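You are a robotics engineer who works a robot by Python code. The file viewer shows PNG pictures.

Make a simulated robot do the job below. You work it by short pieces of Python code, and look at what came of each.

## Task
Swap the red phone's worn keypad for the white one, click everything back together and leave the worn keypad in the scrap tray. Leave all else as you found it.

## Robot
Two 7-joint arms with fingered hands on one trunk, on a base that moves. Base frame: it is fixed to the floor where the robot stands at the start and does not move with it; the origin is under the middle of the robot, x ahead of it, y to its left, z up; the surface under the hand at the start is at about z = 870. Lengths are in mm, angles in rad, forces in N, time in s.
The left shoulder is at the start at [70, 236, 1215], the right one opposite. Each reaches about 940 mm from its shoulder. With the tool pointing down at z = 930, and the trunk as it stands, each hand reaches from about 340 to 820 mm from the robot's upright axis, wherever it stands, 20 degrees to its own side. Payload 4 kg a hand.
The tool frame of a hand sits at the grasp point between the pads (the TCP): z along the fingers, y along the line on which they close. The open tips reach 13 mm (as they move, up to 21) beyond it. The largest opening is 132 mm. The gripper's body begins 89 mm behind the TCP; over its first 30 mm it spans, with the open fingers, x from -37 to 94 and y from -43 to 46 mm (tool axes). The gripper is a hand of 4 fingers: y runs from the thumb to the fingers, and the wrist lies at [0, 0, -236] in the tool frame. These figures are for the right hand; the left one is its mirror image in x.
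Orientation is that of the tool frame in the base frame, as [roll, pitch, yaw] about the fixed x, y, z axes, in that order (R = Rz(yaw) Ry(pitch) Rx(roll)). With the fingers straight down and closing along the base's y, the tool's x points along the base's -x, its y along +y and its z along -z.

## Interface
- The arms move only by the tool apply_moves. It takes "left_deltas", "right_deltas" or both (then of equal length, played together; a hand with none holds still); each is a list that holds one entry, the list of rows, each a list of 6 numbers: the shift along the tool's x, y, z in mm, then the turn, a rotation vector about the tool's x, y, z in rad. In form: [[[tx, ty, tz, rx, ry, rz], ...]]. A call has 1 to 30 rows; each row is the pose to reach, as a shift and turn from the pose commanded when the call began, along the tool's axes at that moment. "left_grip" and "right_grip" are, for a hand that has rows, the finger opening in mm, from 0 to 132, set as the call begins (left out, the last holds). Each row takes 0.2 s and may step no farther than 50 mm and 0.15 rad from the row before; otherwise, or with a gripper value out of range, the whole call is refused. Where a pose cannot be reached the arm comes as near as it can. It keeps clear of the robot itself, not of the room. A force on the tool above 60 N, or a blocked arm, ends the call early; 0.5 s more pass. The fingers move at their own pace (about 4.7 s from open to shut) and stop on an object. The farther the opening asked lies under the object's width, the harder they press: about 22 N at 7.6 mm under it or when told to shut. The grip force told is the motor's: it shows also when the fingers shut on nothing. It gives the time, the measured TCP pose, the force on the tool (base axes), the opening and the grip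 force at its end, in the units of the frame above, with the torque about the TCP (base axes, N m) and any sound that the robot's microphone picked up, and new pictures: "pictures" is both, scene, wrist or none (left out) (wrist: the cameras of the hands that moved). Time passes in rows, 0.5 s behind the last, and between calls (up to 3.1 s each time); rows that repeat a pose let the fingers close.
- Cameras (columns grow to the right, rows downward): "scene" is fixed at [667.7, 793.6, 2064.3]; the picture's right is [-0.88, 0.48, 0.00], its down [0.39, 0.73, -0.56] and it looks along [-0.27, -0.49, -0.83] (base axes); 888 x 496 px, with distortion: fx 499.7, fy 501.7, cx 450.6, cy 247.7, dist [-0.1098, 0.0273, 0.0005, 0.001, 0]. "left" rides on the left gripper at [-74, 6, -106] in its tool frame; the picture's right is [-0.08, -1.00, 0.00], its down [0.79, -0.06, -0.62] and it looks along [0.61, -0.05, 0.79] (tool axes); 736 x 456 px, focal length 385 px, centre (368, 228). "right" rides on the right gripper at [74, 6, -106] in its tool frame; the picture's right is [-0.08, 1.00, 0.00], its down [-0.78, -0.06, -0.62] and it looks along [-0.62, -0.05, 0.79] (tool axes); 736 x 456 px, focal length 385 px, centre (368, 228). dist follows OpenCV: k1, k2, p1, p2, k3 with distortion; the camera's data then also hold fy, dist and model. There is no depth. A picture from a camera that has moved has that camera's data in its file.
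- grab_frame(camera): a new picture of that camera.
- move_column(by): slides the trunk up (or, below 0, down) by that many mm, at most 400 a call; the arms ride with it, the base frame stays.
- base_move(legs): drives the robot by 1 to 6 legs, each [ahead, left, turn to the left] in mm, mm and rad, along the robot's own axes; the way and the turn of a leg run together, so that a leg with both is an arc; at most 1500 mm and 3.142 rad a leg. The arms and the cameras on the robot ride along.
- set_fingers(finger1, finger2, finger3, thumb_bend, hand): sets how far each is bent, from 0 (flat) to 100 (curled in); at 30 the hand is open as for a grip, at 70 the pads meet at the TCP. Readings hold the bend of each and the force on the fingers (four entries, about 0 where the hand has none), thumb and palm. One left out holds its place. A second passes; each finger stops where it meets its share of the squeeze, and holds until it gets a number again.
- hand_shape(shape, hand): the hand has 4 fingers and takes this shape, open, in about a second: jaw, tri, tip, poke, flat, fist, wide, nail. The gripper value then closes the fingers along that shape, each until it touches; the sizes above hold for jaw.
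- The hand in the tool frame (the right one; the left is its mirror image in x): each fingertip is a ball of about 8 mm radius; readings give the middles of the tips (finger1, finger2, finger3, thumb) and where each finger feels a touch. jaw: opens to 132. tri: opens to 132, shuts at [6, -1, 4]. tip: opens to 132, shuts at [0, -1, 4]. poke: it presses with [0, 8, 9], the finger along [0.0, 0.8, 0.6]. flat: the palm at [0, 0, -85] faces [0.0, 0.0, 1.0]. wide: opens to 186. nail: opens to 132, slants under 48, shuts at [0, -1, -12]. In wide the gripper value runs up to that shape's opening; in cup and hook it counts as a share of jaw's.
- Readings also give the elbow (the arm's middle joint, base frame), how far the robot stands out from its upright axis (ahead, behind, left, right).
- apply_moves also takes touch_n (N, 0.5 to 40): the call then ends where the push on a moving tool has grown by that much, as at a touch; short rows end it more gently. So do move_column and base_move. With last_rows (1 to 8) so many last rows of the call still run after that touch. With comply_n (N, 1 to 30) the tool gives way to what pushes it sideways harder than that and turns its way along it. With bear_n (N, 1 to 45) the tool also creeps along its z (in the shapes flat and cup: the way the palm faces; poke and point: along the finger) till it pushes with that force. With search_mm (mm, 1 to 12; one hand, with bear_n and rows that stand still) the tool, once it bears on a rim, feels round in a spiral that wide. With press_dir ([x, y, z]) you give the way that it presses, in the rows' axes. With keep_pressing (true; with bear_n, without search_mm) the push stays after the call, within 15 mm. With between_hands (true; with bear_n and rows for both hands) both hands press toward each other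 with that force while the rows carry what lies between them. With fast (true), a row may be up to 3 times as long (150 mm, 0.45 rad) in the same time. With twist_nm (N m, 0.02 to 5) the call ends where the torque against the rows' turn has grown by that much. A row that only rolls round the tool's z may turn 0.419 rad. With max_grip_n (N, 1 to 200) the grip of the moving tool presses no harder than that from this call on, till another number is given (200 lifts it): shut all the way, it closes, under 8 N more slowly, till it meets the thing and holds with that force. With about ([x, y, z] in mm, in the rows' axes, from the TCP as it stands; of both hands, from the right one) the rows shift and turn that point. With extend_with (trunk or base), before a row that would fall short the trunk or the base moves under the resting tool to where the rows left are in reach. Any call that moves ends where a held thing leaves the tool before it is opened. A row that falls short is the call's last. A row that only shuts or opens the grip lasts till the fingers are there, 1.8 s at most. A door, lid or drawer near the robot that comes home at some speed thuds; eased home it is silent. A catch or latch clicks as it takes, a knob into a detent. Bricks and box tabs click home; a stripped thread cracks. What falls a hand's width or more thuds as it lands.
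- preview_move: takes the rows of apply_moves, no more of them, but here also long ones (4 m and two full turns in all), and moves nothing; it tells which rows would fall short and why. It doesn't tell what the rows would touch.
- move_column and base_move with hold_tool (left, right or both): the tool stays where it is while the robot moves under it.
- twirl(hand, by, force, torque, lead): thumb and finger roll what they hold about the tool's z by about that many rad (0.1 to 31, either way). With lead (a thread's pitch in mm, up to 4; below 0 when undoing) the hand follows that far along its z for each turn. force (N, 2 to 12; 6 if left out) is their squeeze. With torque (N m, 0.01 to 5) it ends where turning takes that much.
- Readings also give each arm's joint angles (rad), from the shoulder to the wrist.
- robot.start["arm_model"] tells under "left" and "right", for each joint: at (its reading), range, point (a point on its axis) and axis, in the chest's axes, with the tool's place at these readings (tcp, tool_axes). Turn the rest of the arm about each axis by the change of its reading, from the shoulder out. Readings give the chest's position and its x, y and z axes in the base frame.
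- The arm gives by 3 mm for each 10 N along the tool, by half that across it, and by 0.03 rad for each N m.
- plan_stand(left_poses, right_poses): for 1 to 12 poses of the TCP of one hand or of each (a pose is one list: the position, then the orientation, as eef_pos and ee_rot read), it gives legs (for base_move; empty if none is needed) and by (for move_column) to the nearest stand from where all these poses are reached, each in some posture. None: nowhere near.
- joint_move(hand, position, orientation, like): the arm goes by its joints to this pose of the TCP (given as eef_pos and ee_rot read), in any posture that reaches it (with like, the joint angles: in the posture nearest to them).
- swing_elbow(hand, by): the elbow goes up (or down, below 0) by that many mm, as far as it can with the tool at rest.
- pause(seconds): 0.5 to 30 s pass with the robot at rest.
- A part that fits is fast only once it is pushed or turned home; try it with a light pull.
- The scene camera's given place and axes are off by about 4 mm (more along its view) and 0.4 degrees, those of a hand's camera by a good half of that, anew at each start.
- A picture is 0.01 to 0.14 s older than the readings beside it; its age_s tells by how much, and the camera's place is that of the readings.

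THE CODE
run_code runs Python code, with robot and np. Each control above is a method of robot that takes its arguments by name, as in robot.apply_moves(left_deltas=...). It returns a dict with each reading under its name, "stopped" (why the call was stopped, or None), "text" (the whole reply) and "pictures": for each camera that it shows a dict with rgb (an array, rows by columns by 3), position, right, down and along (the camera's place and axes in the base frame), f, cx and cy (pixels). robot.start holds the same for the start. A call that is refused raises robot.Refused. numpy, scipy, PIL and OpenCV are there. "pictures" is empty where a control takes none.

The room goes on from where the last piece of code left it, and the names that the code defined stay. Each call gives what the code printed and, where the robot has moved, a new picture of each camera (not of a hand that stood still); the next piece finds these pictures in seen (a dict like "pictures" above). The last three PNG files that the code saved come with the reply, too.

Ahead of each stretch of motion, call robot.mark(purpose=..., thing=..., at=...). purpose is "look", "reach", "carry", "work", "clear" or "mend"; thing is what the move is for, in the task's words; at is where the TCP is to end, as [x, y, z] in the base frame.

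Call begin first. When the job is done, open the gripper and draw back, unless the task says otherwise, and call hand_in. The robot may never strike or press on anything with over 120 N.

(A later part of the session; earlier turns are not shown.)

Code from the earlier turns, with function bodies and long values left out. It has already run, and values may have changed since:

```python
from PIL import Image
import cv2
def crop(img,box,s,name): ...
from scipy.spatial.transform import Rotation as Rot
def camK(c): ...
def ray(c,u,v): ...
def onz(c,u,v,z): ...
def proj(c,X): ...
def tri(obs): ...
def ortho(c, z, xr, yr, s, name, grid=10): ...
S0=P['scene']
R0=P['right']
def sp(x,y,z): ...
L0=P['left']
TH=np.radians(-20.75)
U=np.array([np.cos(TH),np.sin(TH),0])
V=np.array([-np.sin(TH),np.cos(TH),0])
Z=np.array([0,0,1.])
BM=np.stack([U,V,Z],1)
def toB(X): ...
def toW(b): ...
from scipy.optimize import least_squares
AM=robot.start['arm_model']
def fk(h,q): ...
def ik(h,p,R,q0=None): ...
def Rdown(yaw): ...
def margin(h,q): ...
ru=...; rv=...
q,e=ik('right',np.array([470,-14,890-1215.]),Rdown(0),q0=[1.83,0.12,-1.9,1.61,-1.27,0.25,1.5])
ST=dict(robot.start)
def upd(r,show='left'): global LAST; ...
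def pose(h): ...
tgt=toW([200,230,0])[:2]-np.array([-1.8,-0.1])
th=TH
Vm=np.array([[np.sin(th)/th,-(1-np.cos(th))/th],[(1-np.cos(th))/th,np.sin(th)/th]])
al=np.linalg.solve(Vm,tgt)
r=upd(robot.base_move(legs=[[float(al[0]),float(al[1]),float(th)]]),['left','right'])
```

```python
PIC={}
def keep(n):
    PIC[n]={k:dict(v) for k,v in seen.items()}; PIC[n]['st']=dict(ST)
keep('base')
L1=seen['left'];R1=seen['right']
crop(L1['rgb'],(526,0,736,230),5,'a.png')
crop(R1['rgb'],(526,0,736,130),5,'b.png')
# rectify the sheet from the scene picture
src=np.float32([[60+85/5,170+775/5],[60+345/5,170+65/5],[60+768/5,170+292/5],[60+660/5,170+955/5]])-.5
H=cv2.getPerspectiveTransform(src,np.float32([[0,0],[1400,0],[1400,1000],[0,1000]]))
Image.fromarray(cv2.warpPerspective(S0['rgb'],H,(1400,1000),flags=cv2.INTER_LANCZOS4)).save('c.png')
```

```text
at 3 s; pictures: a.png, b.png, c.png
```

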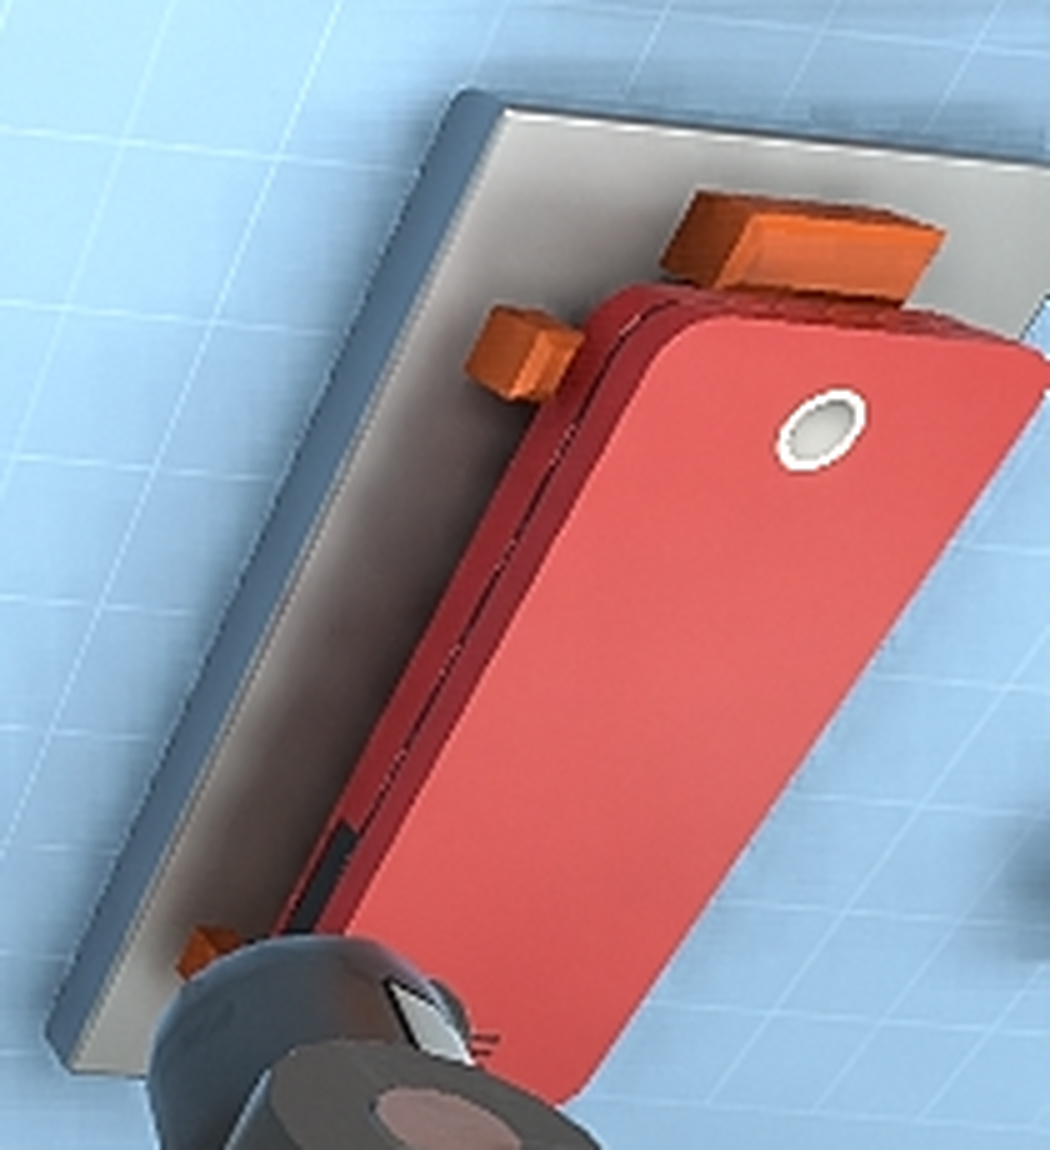

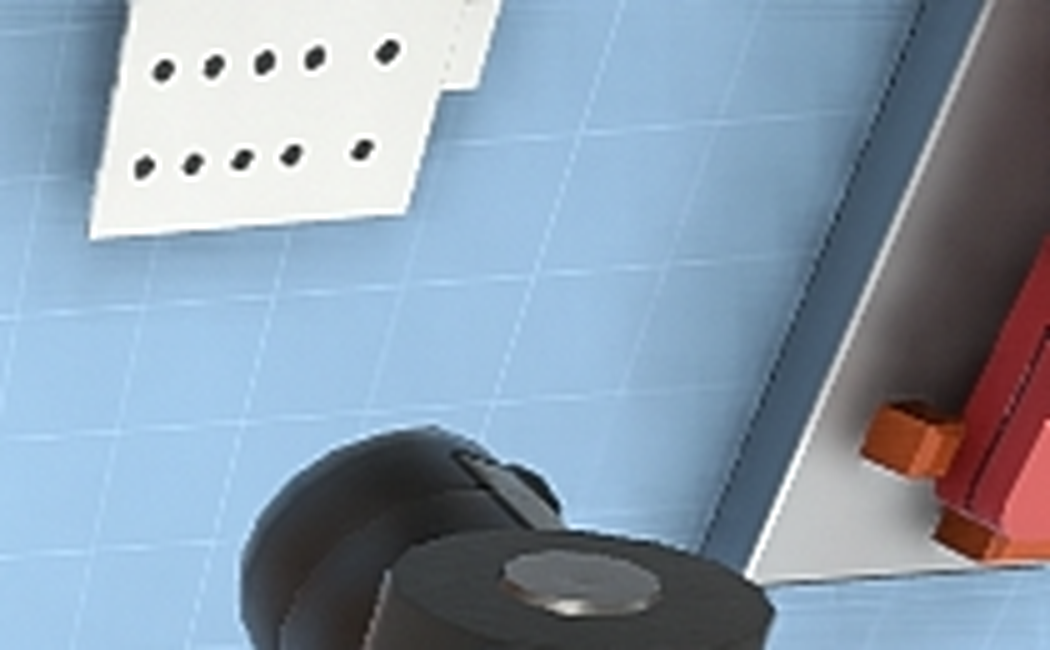

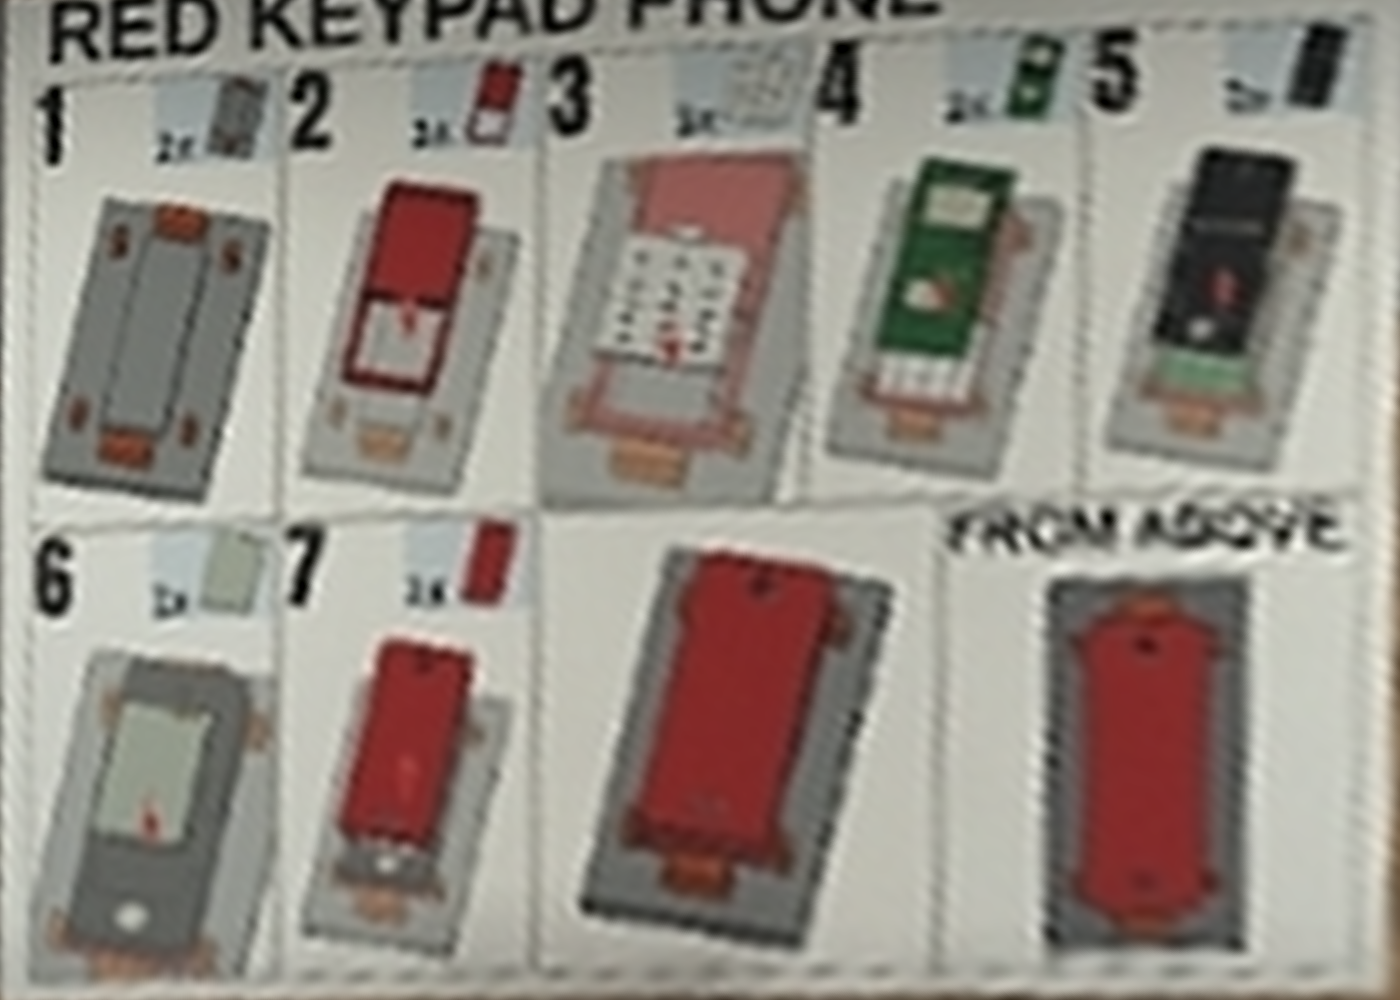

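```python
from scipy.spatial.transform import Slerp
def RB(yaw=0,pitch=0,roll=0):  # degrees, in bench frame
    return BM@Rot.from_euler('xyz',np.radians([roll,pitch,yaw])).as_matrix()@Rdown(0)
def smooth_path(pts,rad=25):
    pts=[np.asarray(p,float) for p in pts]; out=[pts[0]]
    for i in range(1,len(pts)-1):
        a,b,c=pts[i-1],pts[i],pts[i+1]
        la,lc=np.linalg.norm(b-a),np.linalg.norm(c-b)
        p0=b+(a-b)/la*min(rad,la*(.5 if i>1 else .7)); p2=b+(c-b)/lc*min(rad,lc*(.5 if i<len(pts)-2 else .7))
        for t in np.linspace(0,1,12): out.append((1-t)**2*p0+2*t*(1-t)*b+t*t*p2)
    out.append(pts[-1]); return np.array(out)
def rows_for(h,wps,R1=None,step=30,n=None,rad=25):
    p0,R0_=pose(h)
    if R1 is None: R1=R0_
    path=smooth_path([p0]+[toW(w) for w in wps],rad)
    s=np.r_[0,np.cumsum(np.linalg.norm(np.diff(path,axis=0),axis=1))]
    rv=Rot.from_matrix(R0_.T@R1).as_rotvec()
    if n is None: n=int(min(30,max(2,np.ceil(1.5*s[-1]/step),np.ceil(1.5*np.linalg.norm(rv)/0.14))))
    rows=[]
    for k in range(1,n+1):
        t=k/n; f=3*t*t-2*t**3
        p=np.array([np.interp(f*s[-1],s,path[:,j]) for j in range(3)])
        rows.append([float(x) for x in np.r_[R0_.T@(p-p0),rv*f]])
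    return rows
def go(wps,R1=None,grip=None,h='left',step=30,n=None,rad=25,**kw):
    a={h+'_deltas':[rows_for(h,wps,R1,step,n,rad)]}
    if grip is not None: a[h+'_grip']=grip
    return upd(robot.apply_moves(**a,**kw),h)
def rel(ds,grip=None,h='left',**kw):
    # ds: rows of bench-frame shifts (and optional bench-frame rotation vectors in degrees)
    p0,R0_=pose(h); rows=[]
    for d in ds:
        d=np.r_[d,np.zeros(6-len(d))]
        rows.append([float(x) for x in np.r_[R0_.T@toW(d[:3]),R0_.T@toW(np.radians(d[3:]))]])
    a={h+'_deltas':[rows]}
    if grip is not None: a[h+'_grip']=grip
    return upd(robot.apply_moves(**a,**kw),h)
def mark(p,t,b): robot.mark(purpose=p,thing=t,at=[float(x) for x in toW(b)])
X,e=tri([(S0,190+407/5-.5,190+448/5-.5),(L1,526+822/5-.5,430/5-.5)]);print('lens',toB(X),e)
mark('reach',"red phone's back cover",[688,246,925])
r=go([[704,335,1005]],RB(0),grip=100)
```

```text
lens [735.04 244.87 911.87] [array([0.2, 0.5]), array([ 3.1, -0.1])]
left B [ 703.98  335.26 1003.1 ] deg [-0.03  0.11  0.32] F [ 0.2  -0.25  0.2 ] T [0.01 0.   0.01] w 99.0 g 0.1 ff [0.0, 0.1, 0.1, 0.0, 0.1, 0.1]
  stopped: None | ["left joints allow a turn about the tool's z of: [1.396, -4.712]"]
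at 4 s; pictures: scene, left
```

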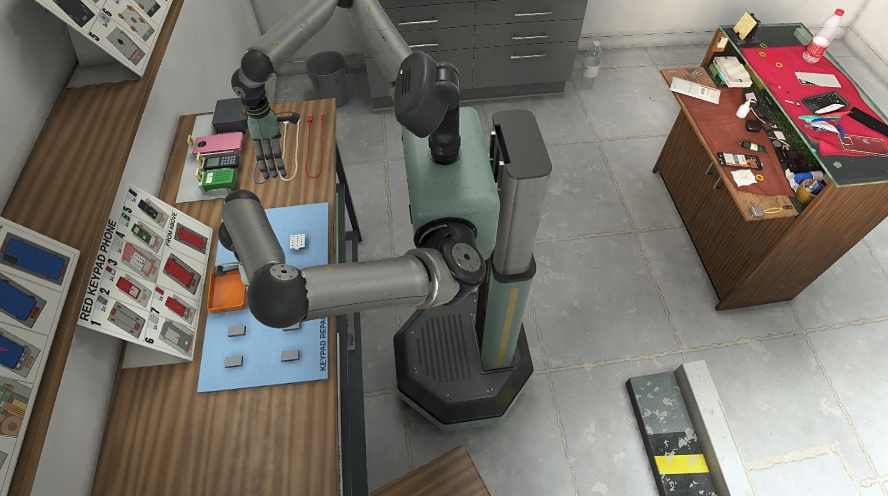

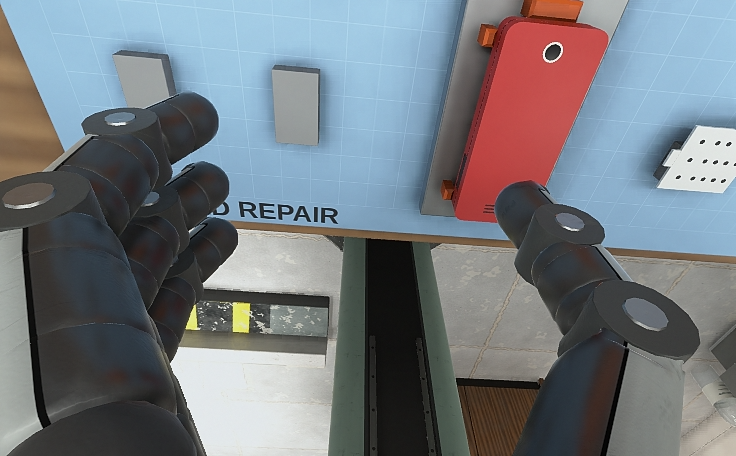

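```python
keep('w1');L2=seen['left']
print(LAST['text'])
print({k:v for k,v in L2.items() if k!='rgb'})
def cropg(img,box,s,name,g=10):
    im=np.array(Image.fromarray(img).crop(box).resize(((box[2]-box[0])*s,(box[3]-box[1])*s),Image.BICUBIC))
    for x in range(-(-box[0]//g)*g,box[2],g):
        X=int((x-box[0]+.5)*s); cv2.line(im,(X,0),(X,8),(255,255,0),1)
        if x%(2*g)==0: cv2.putText(im,str(x),(X-12,20),0,0.4,(255,255,0),1)
    for y in range(-(-box[1]//g)*g,box[3],g):
        Y=int((y-box[1]+.5)*s); cv2.line(im,(0,Y),(8,Y),(255,255,0),1)
        if y%(2*g)==0: cv2.putText(im,str(y),(10,Y+4),0,0.4,(255,255,0),1)
    if name: Image.fromarray(im).save(name)
    return im
cropg(L2['rgb'],(410,0,736,230),4,'a.png')
cropg(L2['rgb'],(100,30,340,160),5,'b.png')
cropg(L1['rgb'],(300,60,500,170),6,'c.png')
print(toB(tri([(L1,526+822/5-.5,430/5-.5),(L2,552.5,52)])[0]))
```

```text
clock: 4.4
left_eef_pos: [777.1, 64.1, 1003.1]
left_ee_rot: [-3.141, -0.002, 2.785]
left_wrist_force: [0.1, -0.3, 0.2]
left_torque: [0.01, 0.0, 0.01]
left_grip_width: 99.0
left_grasp_force: 0.1
left_shape: jaw
left_bend: [41.0, 41.0, 41.0, 40.0]
left_finger forces: [0.0, 0.1, 0.1, 0.0, 0.1, 0.1]
left_fingertips: [[-22.7, 54.8, 4.5], [-0.2, 56.2, 5.3], [23.8, 56.7, 5.6], [0.7, -55.8, 3.6]]
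left_joint angles: [2.154, 0.396, -2.023, 1.857, -1.22, 0.452, -1.723]
left_elbow: [723.5, 346.4, 1385.2]
right_eef_pos: [630.8, -282.5, 1093.1]
right_ee_rot: [-3.141, -0.002, 2.784]
right_wrist_force: [0.1, -0.3, 0.4]
right_torque: [0.05, -0.02, 0.0]
right_grip_width: 131.7
right_grasp_force: 0.2
right_shape: jaw
right_bend: [30.0, 30.0, 30.0, 30.0]
right_finger forces: [0.0, 0.0, 0.0, 0.0, 0.0, 0.0]
right_fingertips: [[23.5, 74.8, 4.8], [0.2, 73.7, 4.9], [-22.8, 74.2, 5.0], [-0.1, -75.0, 4.4]]
right_joint angles: [-0.475, 2.522, 0.618, 1.946, -1.117, 0.702, 1.07]
right_elbow: [338.0, -328.6, 1465.4]
left joints allow a turn about the tool's z of: [1.396, -4.712]
trunk travel left (down, up): [-694.0, 246.0]
robot x, y, heading: [270.9, 147.0, -0.362]
stands out: [602.0, 288.0, 416.0, 505.0]
chest position: [276.2, 144.3, 1214.9]
chest axes: [[0.9366, -0.3503, -0.0035], [0.3503, 0.9366, 0.0004], [0.0031, -0.0016, 1.0]]
{'position': array([ 847.6,   43.3, 1109.9]), 'right': array([-0.28, -0.96, -0.  ]), 'down': array([-0.76,  0.22,  0.62]), 'along': array([-0.59,  0.17, -0.79]), 'f': 384.8, 'cx': 368.0, 'cy': 228.0, 'age_s': 0.133}
[737.08 251.09 917.04]
at 4 s; pictures: a.png, b.png, c.png
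```

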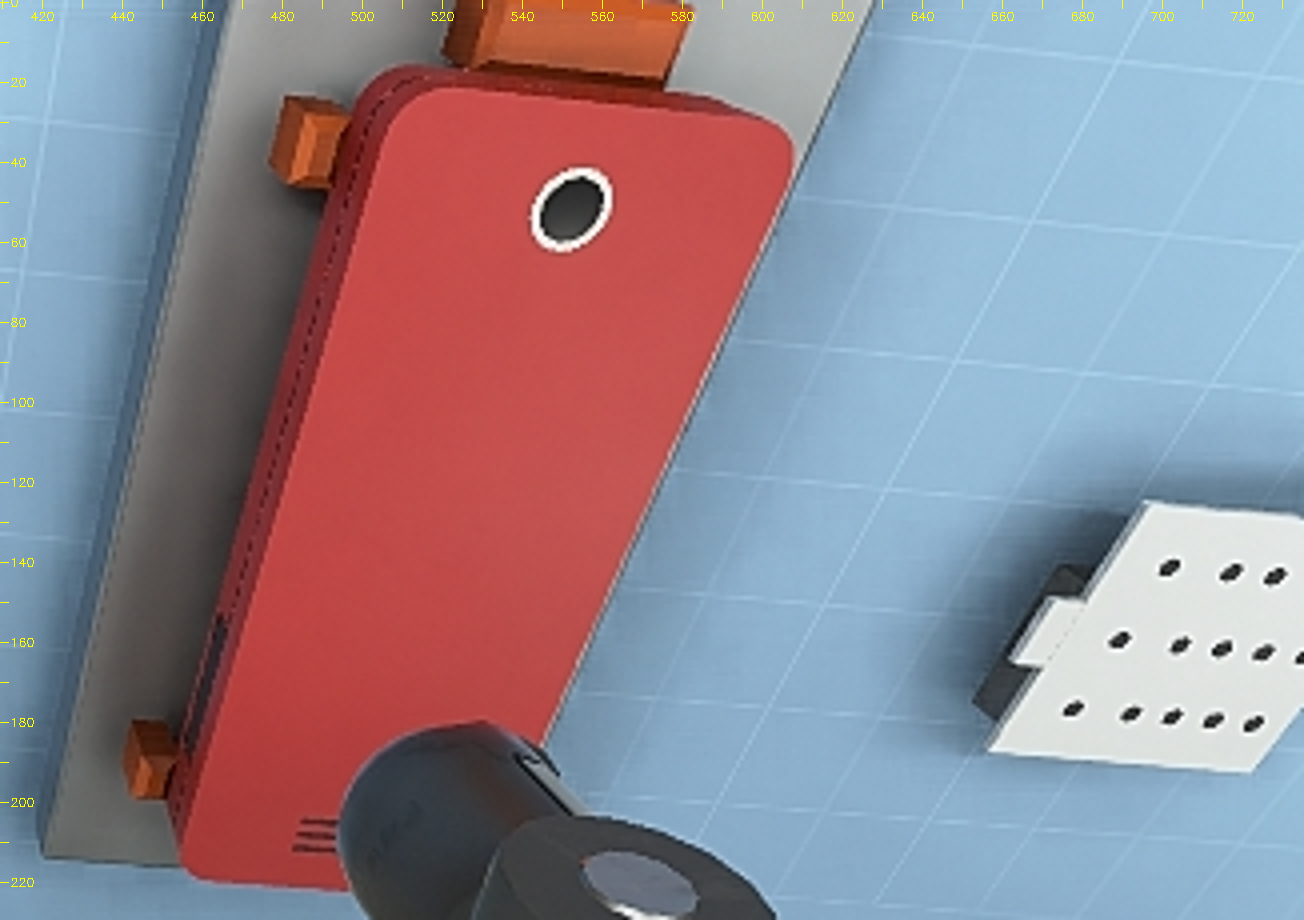

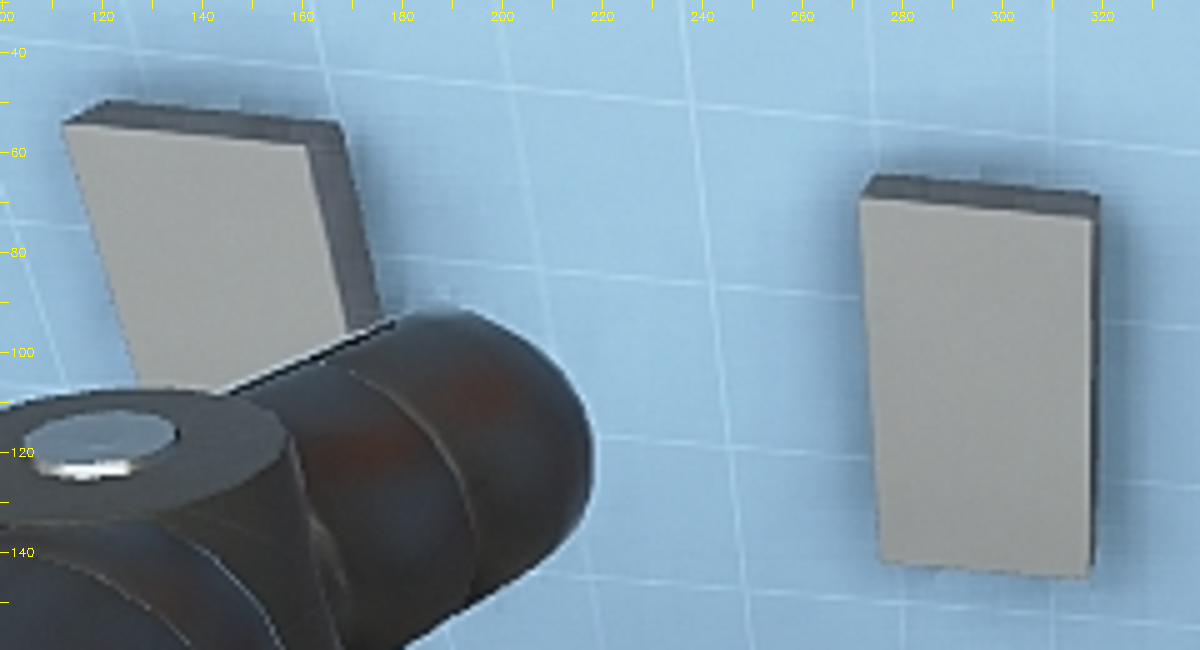

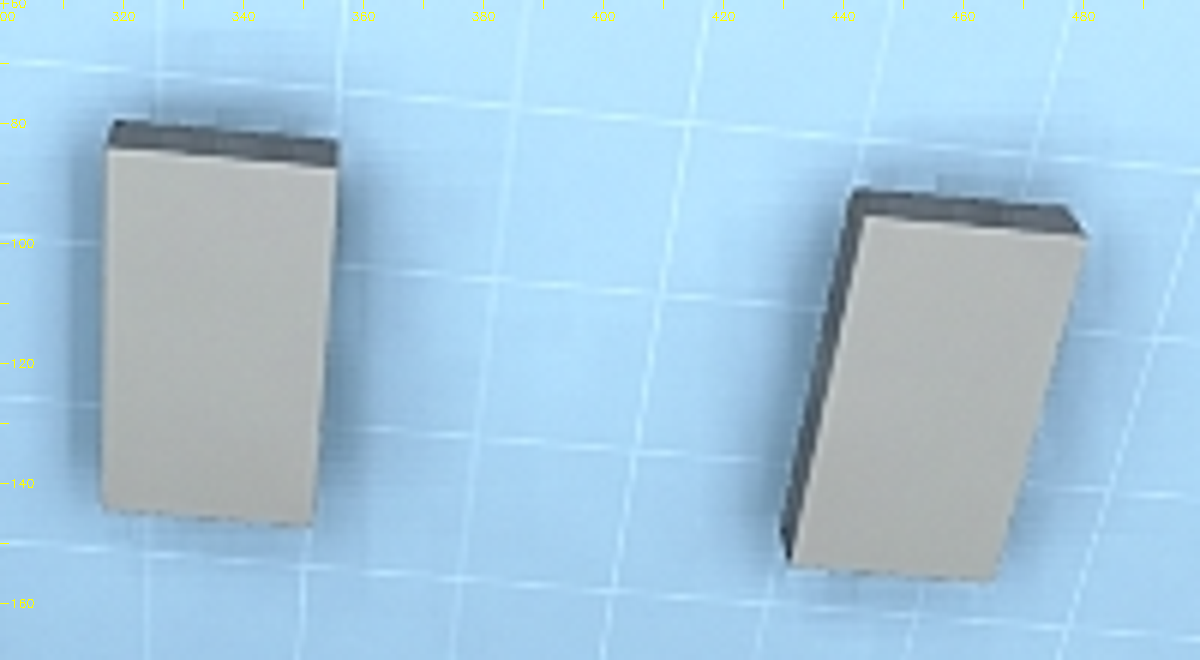

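```python
def px(box,s,x,y): return (box[0]+x/s-.5,box[1]+y/s-.5)
b1=(300,60);b2=(100,30)
prs={'r1 far left top':((866,215),(861,198)),'r1 far right top':((1086,236),(1093,219)),'r1 near left':((793,564),(882,561)),'r1 near right':((995,580),(1088,578)),
'r1 far left bot':((852,187),(875,174)),'r1 far right bot':((1067,206),(1100,196)),'r2 fl':((107,149),(63,124)),'r2 fr':((336,169),(307,146)),'r2 flb':((114,120),(106,100)),'r2 frb':((339,141),(340,122))}
for n,(a,b) in prs.items():
    X,e=tri([(L1,*px(b1,6,*a)),(L2,*px(b2,5,*b))]);print(n,toB(X),e)
def orthoB(c,z,ur,vr,s,name=None,grid=10):
    # like the left camera's picture: up = +u, left = +v
    us=ur[1]-(np.arange(int((ur[1]-ur[0])*s)))/s; vs=vr[1]-(np.arange(int((vr[1]-vr[0])*s)))/s
    UU,VV=np.meshgrid(us,vs,indexing='ij')
    uv=proj(c,toW(np.stack([UU.ravel(),VV.ravel(),np.full(UU.size,z)],1))).reshape(UU.shape+(2,)).astype(np.float32)
    im=cv2.remap(c['rgb'],uv[...,0],uv[...,1],cv2.INTER_CUBIC)
    if grid:
        for x in range(int(np.ceil(ur[0]/grid)*grid),int(ur[1]),grid):
            r=int(round((ur[1]-x)*s)); cv2.line(im,(0,r),(8,r),(255,255,0),1); cv2.putText(im,str(x),(10,r+4),0,0.4,(255,255,0),1)
            for y in range(int(np.ceil(vr[0]/grid)*grid),int(vr[1]),grid):
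                cv2.circle(im,(int(round((vr[1]-y)*s)),r),1,(255,255,0),-1)
        for y in range(int(np.ceil(vr[0]/grid)*grid),int(vr[1]),grid):
            q=int(round((vr[1]-y)*s)); cv2.line(im,(q,0),(q,8),(255,255,0),1); cv2.putText(im,str(y),(q-12,20),0,0.4,(255,255,0),1)
    if name: Image.fromarray(im).save(name)
    return im
orthoB(L1,881,(570,790),(80,560),3,'a.png',20);orthoB(L2,881,(570,790),(80,560),3,'b.png',20);
```

```text
r1 far left top [710.14 388.98 888.95] [array([ 0.3, -1.3]), array([-0. ,  1.6])]
r1 far right top [709.72 363.51 888.37] [array([ 0.3, -1.5]), array([-0.1,  1.8])]
r1 near left [666.86 389.4  889.39] [array([ 0.1, -1.2]), array([0. , 1.4])]
r1 near right [666.64 363.92 889.28] [array([ 0.1, -1.1]), array([-0. ,  1.3])]
r1 far left bot [710.18 389.19 879.79] [array([ 0.3, -1.3]), array([-0.1,  1.6])]
r1 far right bot [709.75 363.65 879.09] [array([ 0.3, -1.2]), array([-0.1,  1.4])]
r2 fl [710.87 473.98 889.59] [array([ 0.1, -1.6]), array([0.2, 2. ])]
r2 fr [710.51 448.69 888.86] [array([ 0.2, -1.6]), array([0.1, 2. ])]
r2 flb [711.   474.18 879.94] [array([ 0.1, -1.6]), array([0.2, 1.9])]
r2 frb [710.84 448.59 880.18] [array([ 0.2, -1.6]), array([0.1, 1.9])]
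at 4 s; pictures: a.png, b.png
```

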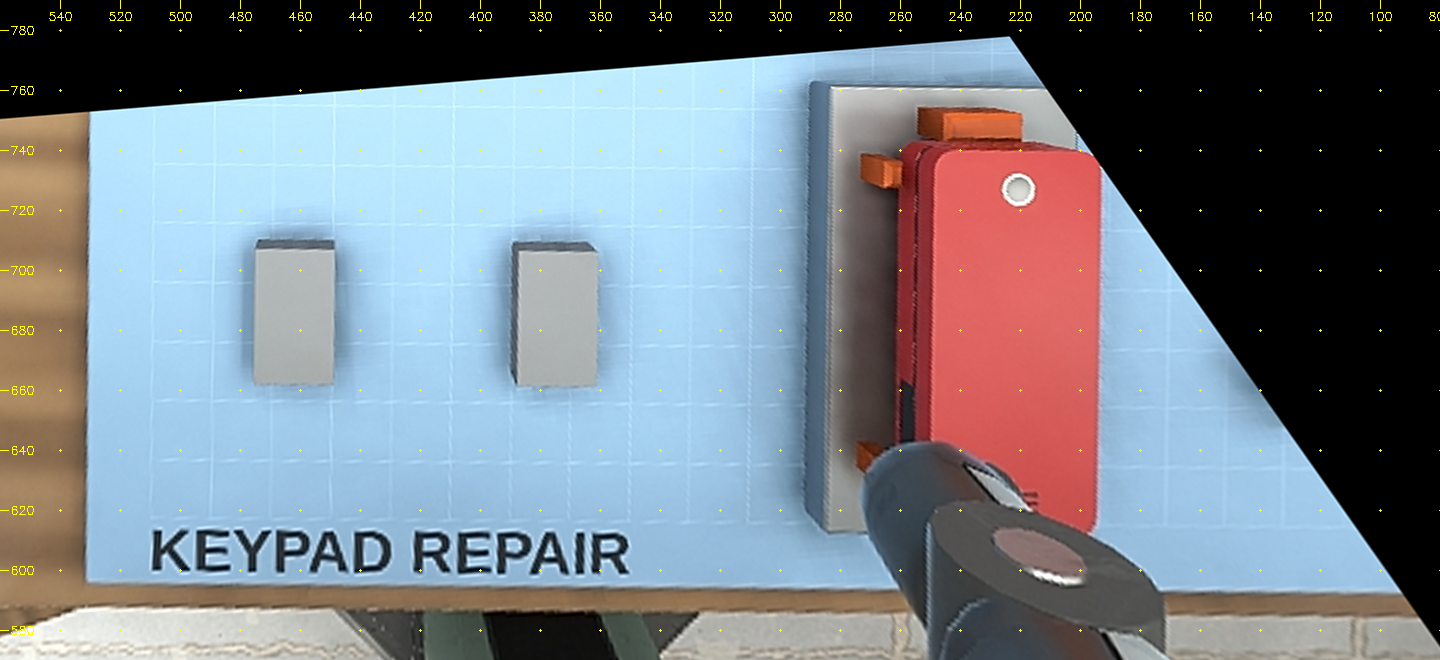

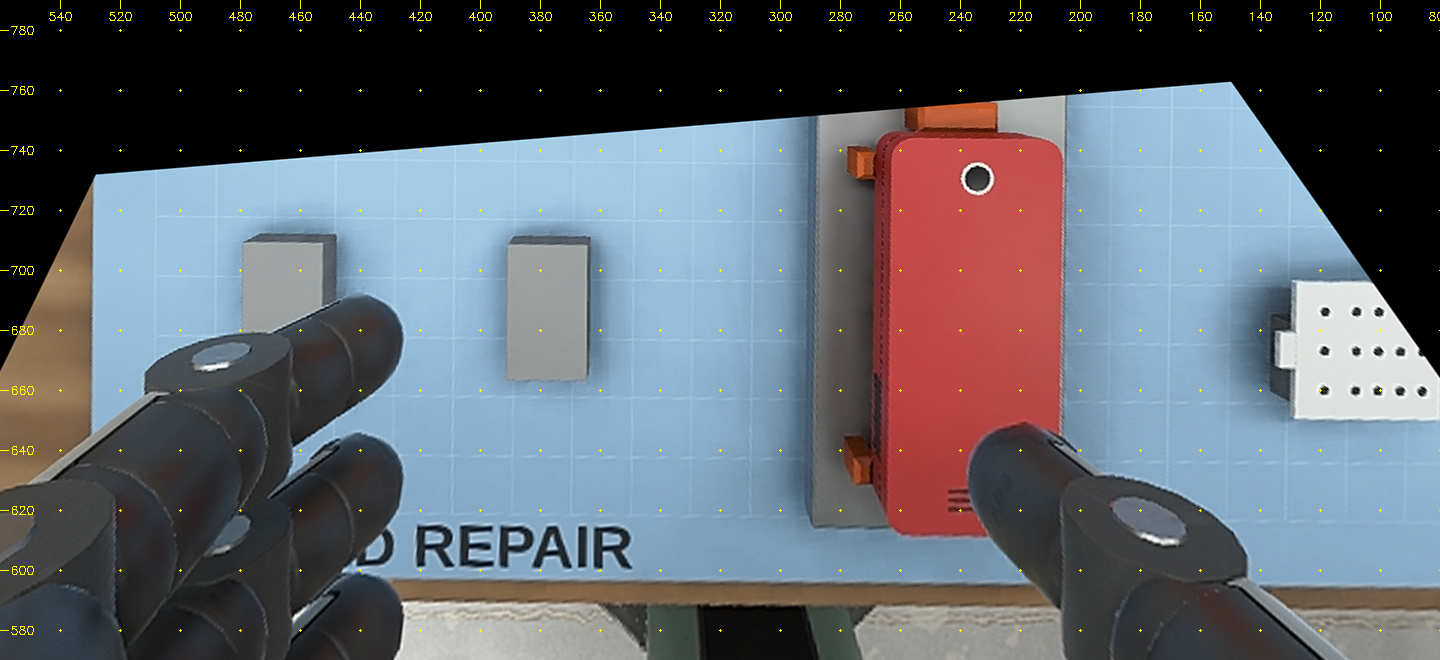

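```python
from scipy.ndimage import map_coordinates, gaussian_filter, binary_erosion
G=dict(u0=616.5,v0=510.0,z=878.0,pu=20.0,pv=20.0)
def orthon(c):
    R=np.array([c['right'],c['down'],c['along']],float);u,s,vt=np.linalg.svd(R);return u@vt
def pert(c,x):
    R=orthon(c)@Rot.from_rotvec(toW(x[3:6])*1e-3).as_matrix().T
    d=dict(c);d['position']=np.array(c['position'])+toW(x[:3]);d['right'],d['down'],d['along']=R;return d
def gridpts(c,win):
    img=c['rgb'].astype(float)
    sm=gaussian_filter(img,(1,1,0))
    mask=(sm[...,2]>sm[...,0]+18)&(sm[...,2]>115)&(sm[...,1]>sm[...,0]+8)
    mask=binary_erosion(mask,iterations=3).astype(float)
    g=img[...,0]*.6+img[...,1]*.4
    out=[]
    L=[]
    for i in range(0,15):
        for t in np.arange(0.3,26,0.2):
            if 0.2<t%1<0.8: L.append((0,i,t))
    for j in range(0,27):
        for t in np.arange(0.3,14,0.2):
            if 0.2<t%1<0.8: L.append((1,t,j))
    L=np.array(L)
    Pm=gridXYZ(L,G);D=np.where(L[:,:1]==0,V,U)
    a=proj(c,Pm);b=proj(c,Pm+D*2)
    front=((Pm-c['position'])@np.array(c['along']))>20
    ok=front&(a[:,0]>8)&(a[:,0]<img.shape[1]-8)&(a[:,1]>8)&(a[:,1]<img.shape[0]-8)
    o=np.arange(-win-3,win+3.01,0.25)
    for k in np.where(ok)[0]:
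        t=b[k]-a[k];n=np.array([-t[1],t[0]])/np.linalg.norm(t)
        S=a[k]+o[:,None,None]*n+np.linspace(-1,1,7)[None,:,None]*t
        if map_coordinates(mask,[S[...,1],S[...,0]],order=0).min()<1: continue
        pr=gaussian_filter(map_coordinates(g,[S[...,1],S[...,0]],order=1).mean(1),2)
        rs=pr[10:-10]-(pr[:-20]+pr[20:])/2
        m=rs.argmax()
        if m==0 or m==len(rs)-1 or rs[m]<2.5: continue
        dd=0.5*(rs[m-1]-rs[m+1])/(rs[m-1]-2*rs[m]+rs[m+1])
        out.append(np.r_[L[k],a[k]+n*(o[m+10]+dd*.25),n])
    return np.array(out)
def gridXYZ(L,G): return toW(np.stack([G['u0']+G['pu']*L[:,1],G['v0']-G['pv']*L[:,2],np.full(len(L),G['z'])],1))
def gres(c,M,G): return ((proj(c,gridXYZ(M,G))-M[:,3:5])*M[:,5:7]).sum(1)
XC0=np.zeros(6)
def refine(c,x0=None,verbose=True):
    c=dict(c);c['cx']=367.5;c['cy']=227.5
    x=XC0.copy() if x0 is None else np.array(x0,float)
    for win in (6,3,2):
        M=gridpts(pert(c,x),win)
        s=least_squares(lambda x:np.r_[gres(pert(c,x),M,G),(x-XC0)*0.02],x,loss='soft_l1',f_scale=0.3);x=s.x
    sd=np.sqrt(np.diag(np.linalg.inv(s.jac.T@s.jac)))*np.std(s.fun)
    if verbose: print('refine n',len(M),'rms',round(np.std(s.fun),2),'x',x,'sd',sd)
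    d=pert(c,x);d['M']=M;d['x']=x;return d
L1r=refine(L1);L2r=refine(L2);R0r=refine(R0);R1r=refine(R1)
cs=[L1r,L2r,R0r,R1r]
def f(x):
    g=dict(G);g['pu']=x[0];o=[]
    for i,c in enumerate(cs):
        d=pert(c,x[2+6*i:8+6*i]);d['f']=384.8+x[1]
        o.append(gres(d,c['M'],g))
    return np.concatenate(o)
s=least_squares(f,np.r_[20,np.zeros(25)],loss='soft_l1',f_scale=.3);print(s.x[:2],s.x[2:].reshape(-1,6),np.std(s.fun))
```

```text
refine n 461 rms 0.27 x [ 5.63  1.53 -3.26  1.11 14.38  7.14] sd [0.24 0.12 0.13 0.38 0.86 0.21]
refine n 422 rms 0.34 x [ 2.86  1.91 -2.48 -0.08 10.05  8.92] sd [0.23 0.12 0.09 0.38 0.96 0.21]
refine n 563 rms 0.18 x [ 1.58  3.7   0.35 -1.81 -3.86 -5.63] sd [0.11 0.14 0.21 0.38 0.39 0.21]
refine n 498 rms 0.23 x [ 3.35  2.84  0.72 -3.81 -6.08 -4.49] sd [0.19 0.18 0.19 0.54 0.61 0.23]
[19.83 -0.34] [[ -4.12   0.99   0.3   -3.18 -10.89   1.81]
 [ -2.6    0.21   0.3   -0.73  -7.4    0.41]
 [  2.74  -1.69  -0.31   4.34   6.68   3.27]
 [  2.33  -1.65  -0.69   5.07   8.16   2.05]] 0.17880588578364642
at 4 s; pictures: none, as the robot has not moved
```

```python
G.update(pu=19.83,z=880.0,u0=616.0,v0=508.5)
XC0=np.array([0,0.5,-.5,-1.5,3,9.])
L1r=refine(L1);L2r=refine(L2)
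XS=XC0.copy();XC0=np.array([4,0,2,2,2,-2.]);R0r=refine(R0);R1r=refine(R1);XC0=XS
def T(n,*obs):
    X,e=tri(obs);print(n,toB(X),[x.tolist() for x in e]);return toB(X)
for n,(a,b) in prs.items(): T(n,(L1r,*px(b1,6,*a)),(L2r,*px(b2,5,*b)))
A=lambda x,y:(L1r,*px((526,0),5,x,y));B_=lambda x,y:(L2r,*px((410,0),4,x,y))
T('lens',A(822,430),B_(571.5,209.5))
T('jig nl bot',A(45,1035),B_(40,828));T('jig nl top',A(70,1072),B_(46,857))
T('notch far top',A(358,825),B_(230,616));T('notch far bot',A(340,821),B_(219,613))
a=orthoB(L1r,915,(615,770),(205,295),6);b=orthoB(L2r,915,(615,770),(205,295),6);Image.fromarray(np.hstack([a,b])).save('a.png')
```

```text
refine n 460 rms 0.18 x [ 1.2   1.08 -0.8  -2.24  3.64  8.97] sd [0.13 0.07 0.07 0.24 0.47 0.13]
refine n 422 rms 0.18 x [-0.04  0.64 -0.05 -0.92  2.91  9.34] sd [0.09 0.05 0.04 0.17 0.39 0.1 ]
refine n 560 rms 0.16 x [ 3.59  0.39  2.31  2.6   2.73 -2.27] sd [0.1  0.13 0.19 0.33 0.35 0.18]
refine n 502 rms 0.19 x [ 4.95 -0.3   2.19  1.29  1.82 -2.4 ] sd [0.15 0.14 0.15 0.43 0.47 0.18]
r1 far left top [709.78 388.41 889.11] [[-0.0, 0.2], [0.0, -0.2]]
r1 far right top [709.61 362.95 888.61] [[-0.0, 0.0], [0.0, -0.0]]
r1 near left [666.62 388.37 889.96] [[-0.0, 0.1], [0.0, -0.2]]
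r1 near right [666.7  362.93 890.02] [[-0.0, 0.2], [0.0, -0.2]]
r1 far left bot [709.79 388.6  879.98] [[-0.0, 0.2], [0.0, -0.2]]
r1 far right bot [709.6  363.06 879.36] [[-0.1, 0.3], [0.0, -0.3]]
r2 fl [709.73 473.42 889.56] [[0.0, -0.0], [0.0, 0.0]]
r2 fr [709.6  448.12 888.87] [[0.0, -0.0], [0.0, 0.1]]
r2 flb [709.83 473.59 879.95] [[0.0, -0.0], [0.0, 0.0]]
r2 frb [709.89 448.   880.22] [[0.0, -0.1], [0.0, 0.1]]
lens [738.08 250.85 917.14] [[-0.0, 0.0], [0.0, -0.1]]
jig nl bot [620.07 289.19 880.42] [[-0.0, 0.5], [0.0, -0.5]]
jig nl top [621.59 289.68 892.31] [[0.0, -0.1], [-0.0, 0.2]]
notch far top [677.53 274.17 907.09] [[0.1, -0.3], [-0.0, 0.3]]
notch far bot [676.49 274.98 904.26] [[0.0, -0.2], [-0.0, 0.3]]
at 4 s; pictures: a.png
```

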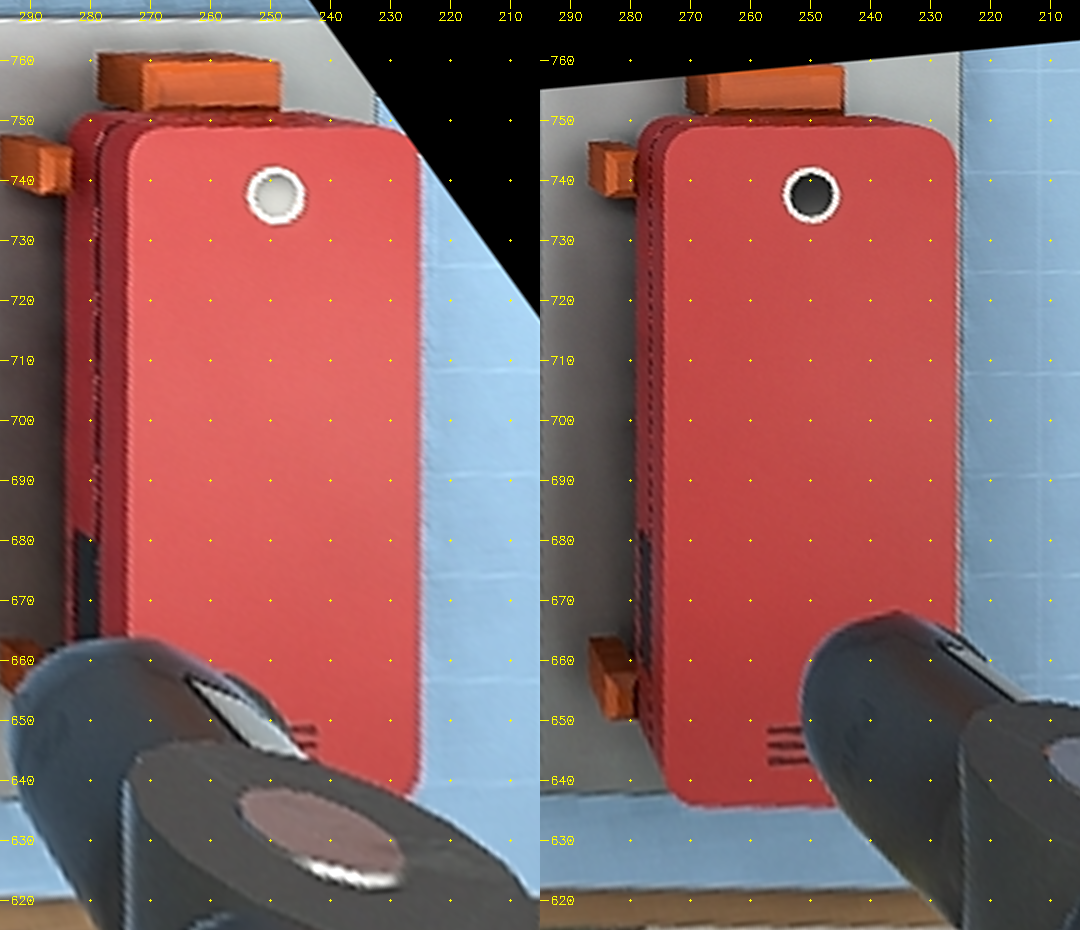

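```python
mark('reach',"red phone's back cover",[692.7,251.2,919])
r=go([[692.7,251.2,975],[692.7,251.2,942]],RB(-0.2),grip=64,n=8)
print(ST['left_fingertips'])
```

```text
left B [691.29 253.89 945.  ] deg [ 0.15 -0.17 -0.71] F [ 0.54 -0.01  0.  ] T [ 0.02 -0.05  0.01] w 63.2 g 0.0 ff [0.1, 0.1, 0.0, 0.1, 0.0, 0.0]
  stopped: None | ["left joints allow a turn about the tool's z of: [1.571, -4.538]"]
[[-22.6, 38.4, 5.4], [-0.1, 38.7, 5.1], [22.8, 39.4, 5.2], [0.3, -40.8, 3.5]]
at 7 s; pictures: scene, left
```

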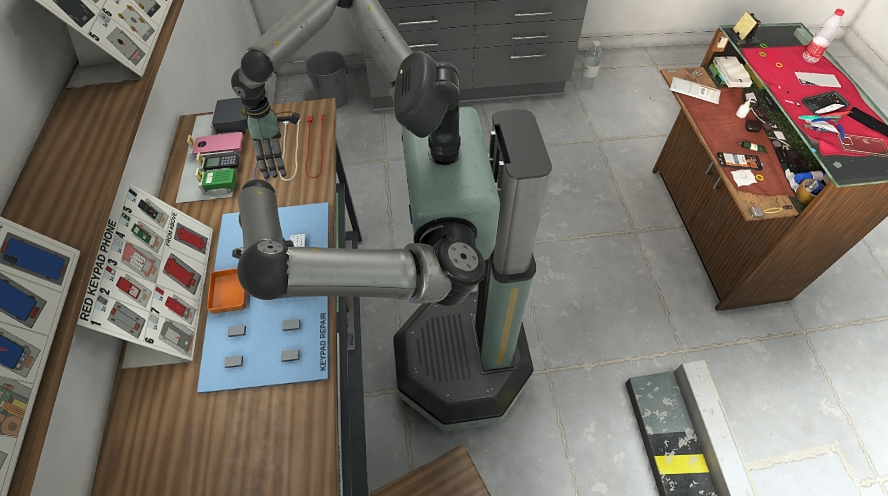

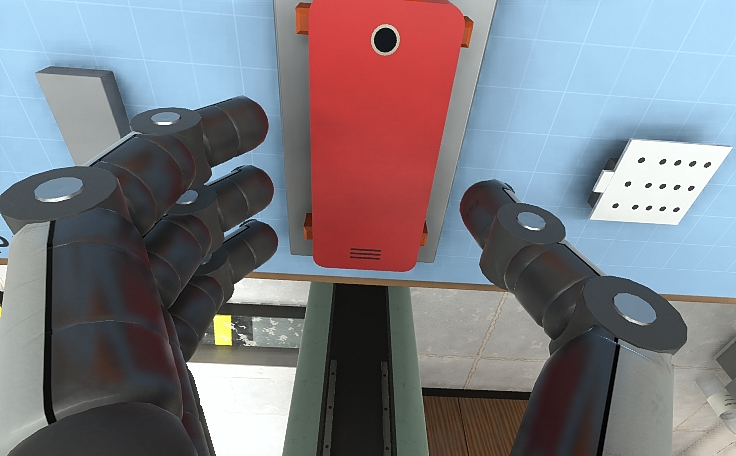

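```python
keep('w2');L3=seen['left'];L3r=refine(L3)
def camtool(c,st):
    p=np.array(st['left_eef_pos']);R=Rot.from_euler('xyz',st['left_ee_rot']).as_matrix()
    return R.T@(c['position']-p),orthon(c)@R
np.set_printoptions(precision=4)
for c,st in ((L0,robot.start),(L1,PIC['base']['st']),(L2,PIC['w1']['st']),(L3,PIC['w2']['st'])): print(camtool(c,st))
np.set_printoptions(precision=2)
r=robot.grab_frame(camera='left');print(r.keys(),r['text'])
c=r['pictures']['left'];print(toB(c['position']),toB(L3['position']));refine(c)
im=L3['rgb'].copy()
p,R=pose('left')
big=cropg(im,(180,80,560,280),3,None)
for t in ST['left_fingertips']:
    X=p+R@np.array(t);d=X-L3['position'];d/=np.linalg.norm(d);a=np.cross(d,Z);a/=np.linalg.norm(a);b=np.cross(d,a)
    for k in np.linspace(0,6.28,60):
        q=proj(L3,X+8*(a*np.cos(k)+b*np.sin(k)))[0]
        cv2.circle(big,(int((q[0]-180)*3),int((q[1]-80)*3)),1,(0,255,0),-1)
Image.fromarray(big).save('a.png')
```

```text
refine n 224 rms 0.25 x [ 0.71  1.06 -0.48  0.17  2.12  9.25] sd [0.1  0.07 0.05 0.29 0.58 0.18]
(array([ -71.5925,    4.4198, -105.1408]), array([[-0.077 , -0.997 ,  0.0013],
       [ 0.7858, -0.0615, -0.6154],
       [ 0.6137, -0.0463,  0.7882]]))
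(array([ -72.1573,    6.0878, -105.7544]), array([[-0.0759, -0.9971,  0.0019],
       [ 0.7852, -0.061 , -0.6162],
       [ 0.6145, -0.0453,  0.7876]]))
(array([ -73.1122,    5.0555, -106.9495]), array([[-0.0758, -0.9971,  0.0014],
       [ 0.7855, -0.0606, -0.6159],
       [ 0.6142, -0.0456,  0.7878]]))
(array([ -73.8926,    4.163 , -104.6684]), array([[-0.0765, -0.9971,  0.0005],
       [ 0.7851, -0.0606, -0.6164],
       [ 0.6146, -0.0468,  0.7874]]))
dict_keys(['stopped', 'text', 'taken', 'pictures']) taken
[ 764.91  256.86 1049.9 ] [ 764.91  256.86 1049.9 ]
refine n 223 rms 0.25 x [ 0.71  1.05 -0.48  0.2   2.16  9.25] sd [0.1  0.07 0.05 0.28 0.57 0.17]
at 7 s; pictures: a.png
```

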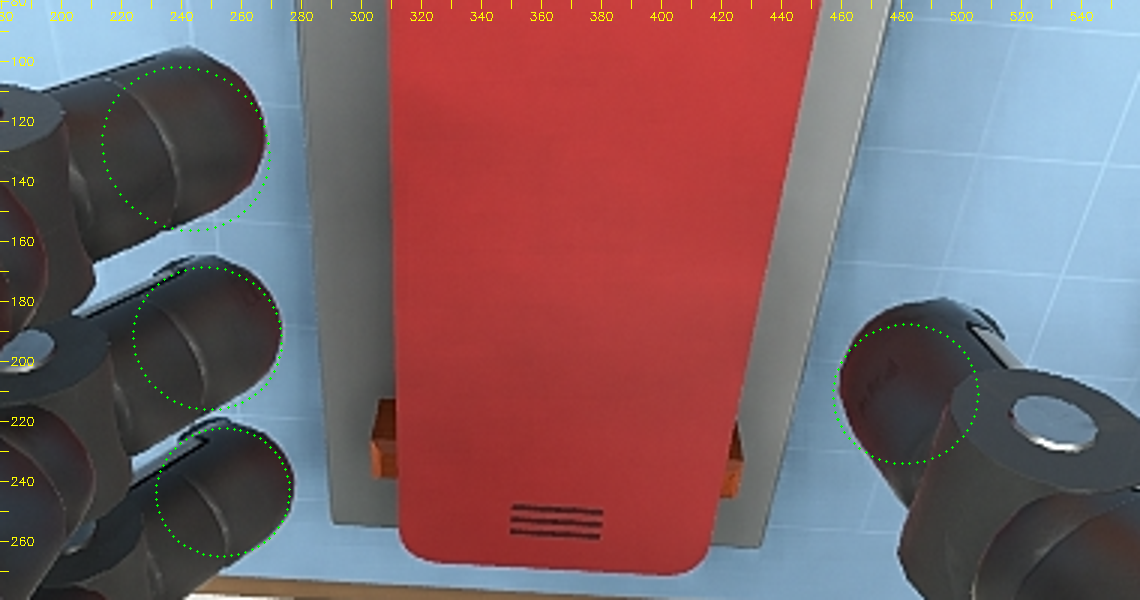

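```python
RCT=np.mean([camtool(c,st)[1] for c,st in ((L0,robot.start),(L1,PIC['base']['st']),(L2,PIC['w1']['st']),(L3,PIC['w2']['st']))],0)
u_,s_,vt_=np.linalg.svd(RCT);RCT=u_@vt_
def toolcam(pc,img=None): return dict(position=np.array(pc,float),right=RCT[0],down=RCT[1],along=RCT[2],f=384.8,cx=367.5,cy=227.5,rgb=img)
def tipedges(img,tips,pc,rad=(8,8,8,8.7)):
    c=toolcam(pc);out=[];g=gaussian_filter(img.astype(float),(0.6,0.6,0))
    for i,t in enumerate(tips):
        X=np.array(t,float);q0=proj(c,X)[0]
        d=X-c['position'];d/=np.linalg.norm(d);a=np.cross(d,[1,0,0]);a/=np.linalg.norm(a);b=np.cross(d,a)
        for k in np.linspace(0,6.28,60):
            q=proj(c,X+rad[i]*(a*np.cos(k)+b*np.sin(k)))[0];n=(q-q0)/np.linalg.norm(q-q0)
            ang=np.degrees(np.arctan2(-n[1],n[0]))%360
            if i<3 and not(ang<70 or ang>310): continue
            if i==3 and not(110<ang<200): continue
            o=np.arange(-6,6.01,.25);S=q+o[:,None]*n
            pr=sum(map_coordinates(g[...,ch],[S[:,1],S[:,0]],order=1) for ch in range(3))
            gr=gaussian_filter(np.gradient(pr),1.5);m=gr.argmax()
            if gr[m]>12 and 0<m<len(o)-1: out.append((i,*S[m]))
    return np.array(out)
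def nomtips(st):
    t=np.array(st['left_fingertips']);y=t[:3,1].mean();m=(y*3+(-t[3,1]-1.6))/4
    return np.array([[-23,m,5],[0,m,5],[23,m,5],[0,-m-1.6,4]])
D=[(c['rgb'],nomtips(st)) for c,st in ((L2,PIC['w1']['st']),(L3,PIC['w2']['st']))]
pc=np.array([-72.7,4.9,-105.6])
E=[tipedges(i,t,pc) for i,t in D]
def f(x):
    c=toolcam(x[:3]);o=[]
    for (i,t),e in zip(D,E):
        for k,a,b in e:
            p,r_=ray(c,a,b);d=t[int(k)]-p;o.append(np.linalg.norm(d-r_*(d@r_))-x[3+(k==3)])
    return np.array(o)
s=least_squares(f,np.r_[pc,8,8.7],loss='soft_l1',f_scale=.2);print(s.x,np.std(s.fun),len(s.fun),np.sqrt(np.diag(np.linalg.inv(s.jac.T@s.jac)))*np.std(s.fun))
def truepose(cr,pc):
    R=orthon(cr).T@RCT;p=cr['position']-R@pc
    return p,R
def pp(p,R): return f"{toB(p)} {np.degrees(Rot.from_matrix(BM.T@R@Rdown(0).T).as_euler('xyz'))}"
for c in (L1r,L2r,L3r): print(pp(*truepose(c,pc)))
for c in (L1,L2,L3): print(pp(*truepose(c,pc)))
```

```text
[ -73.99    4.97 -107.91    7.42    7.32] 0.6860339401377646 136 [0.63 0.79 1.   0.57 0.78]
[ 722.86  442.04 1042.75] [-0.18  0.34  0.81]
[ 704.11  335.33 1004.61] [-0.08  0.28  0.83]
[692.95 253.44 943.78] [ 0.11 -0.02 -0.17]
[ 721.99  441.86 1043.27] [-0.06  0.13  0.3 ]
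[ 704.4   335.47 1004.44] [-0.03  0.11  0.29]
[692.43 253.03 944.11] [ 0.1  -0.14 -0.7 ]
at 7 s; pictures: none, as the robot has not moved
```

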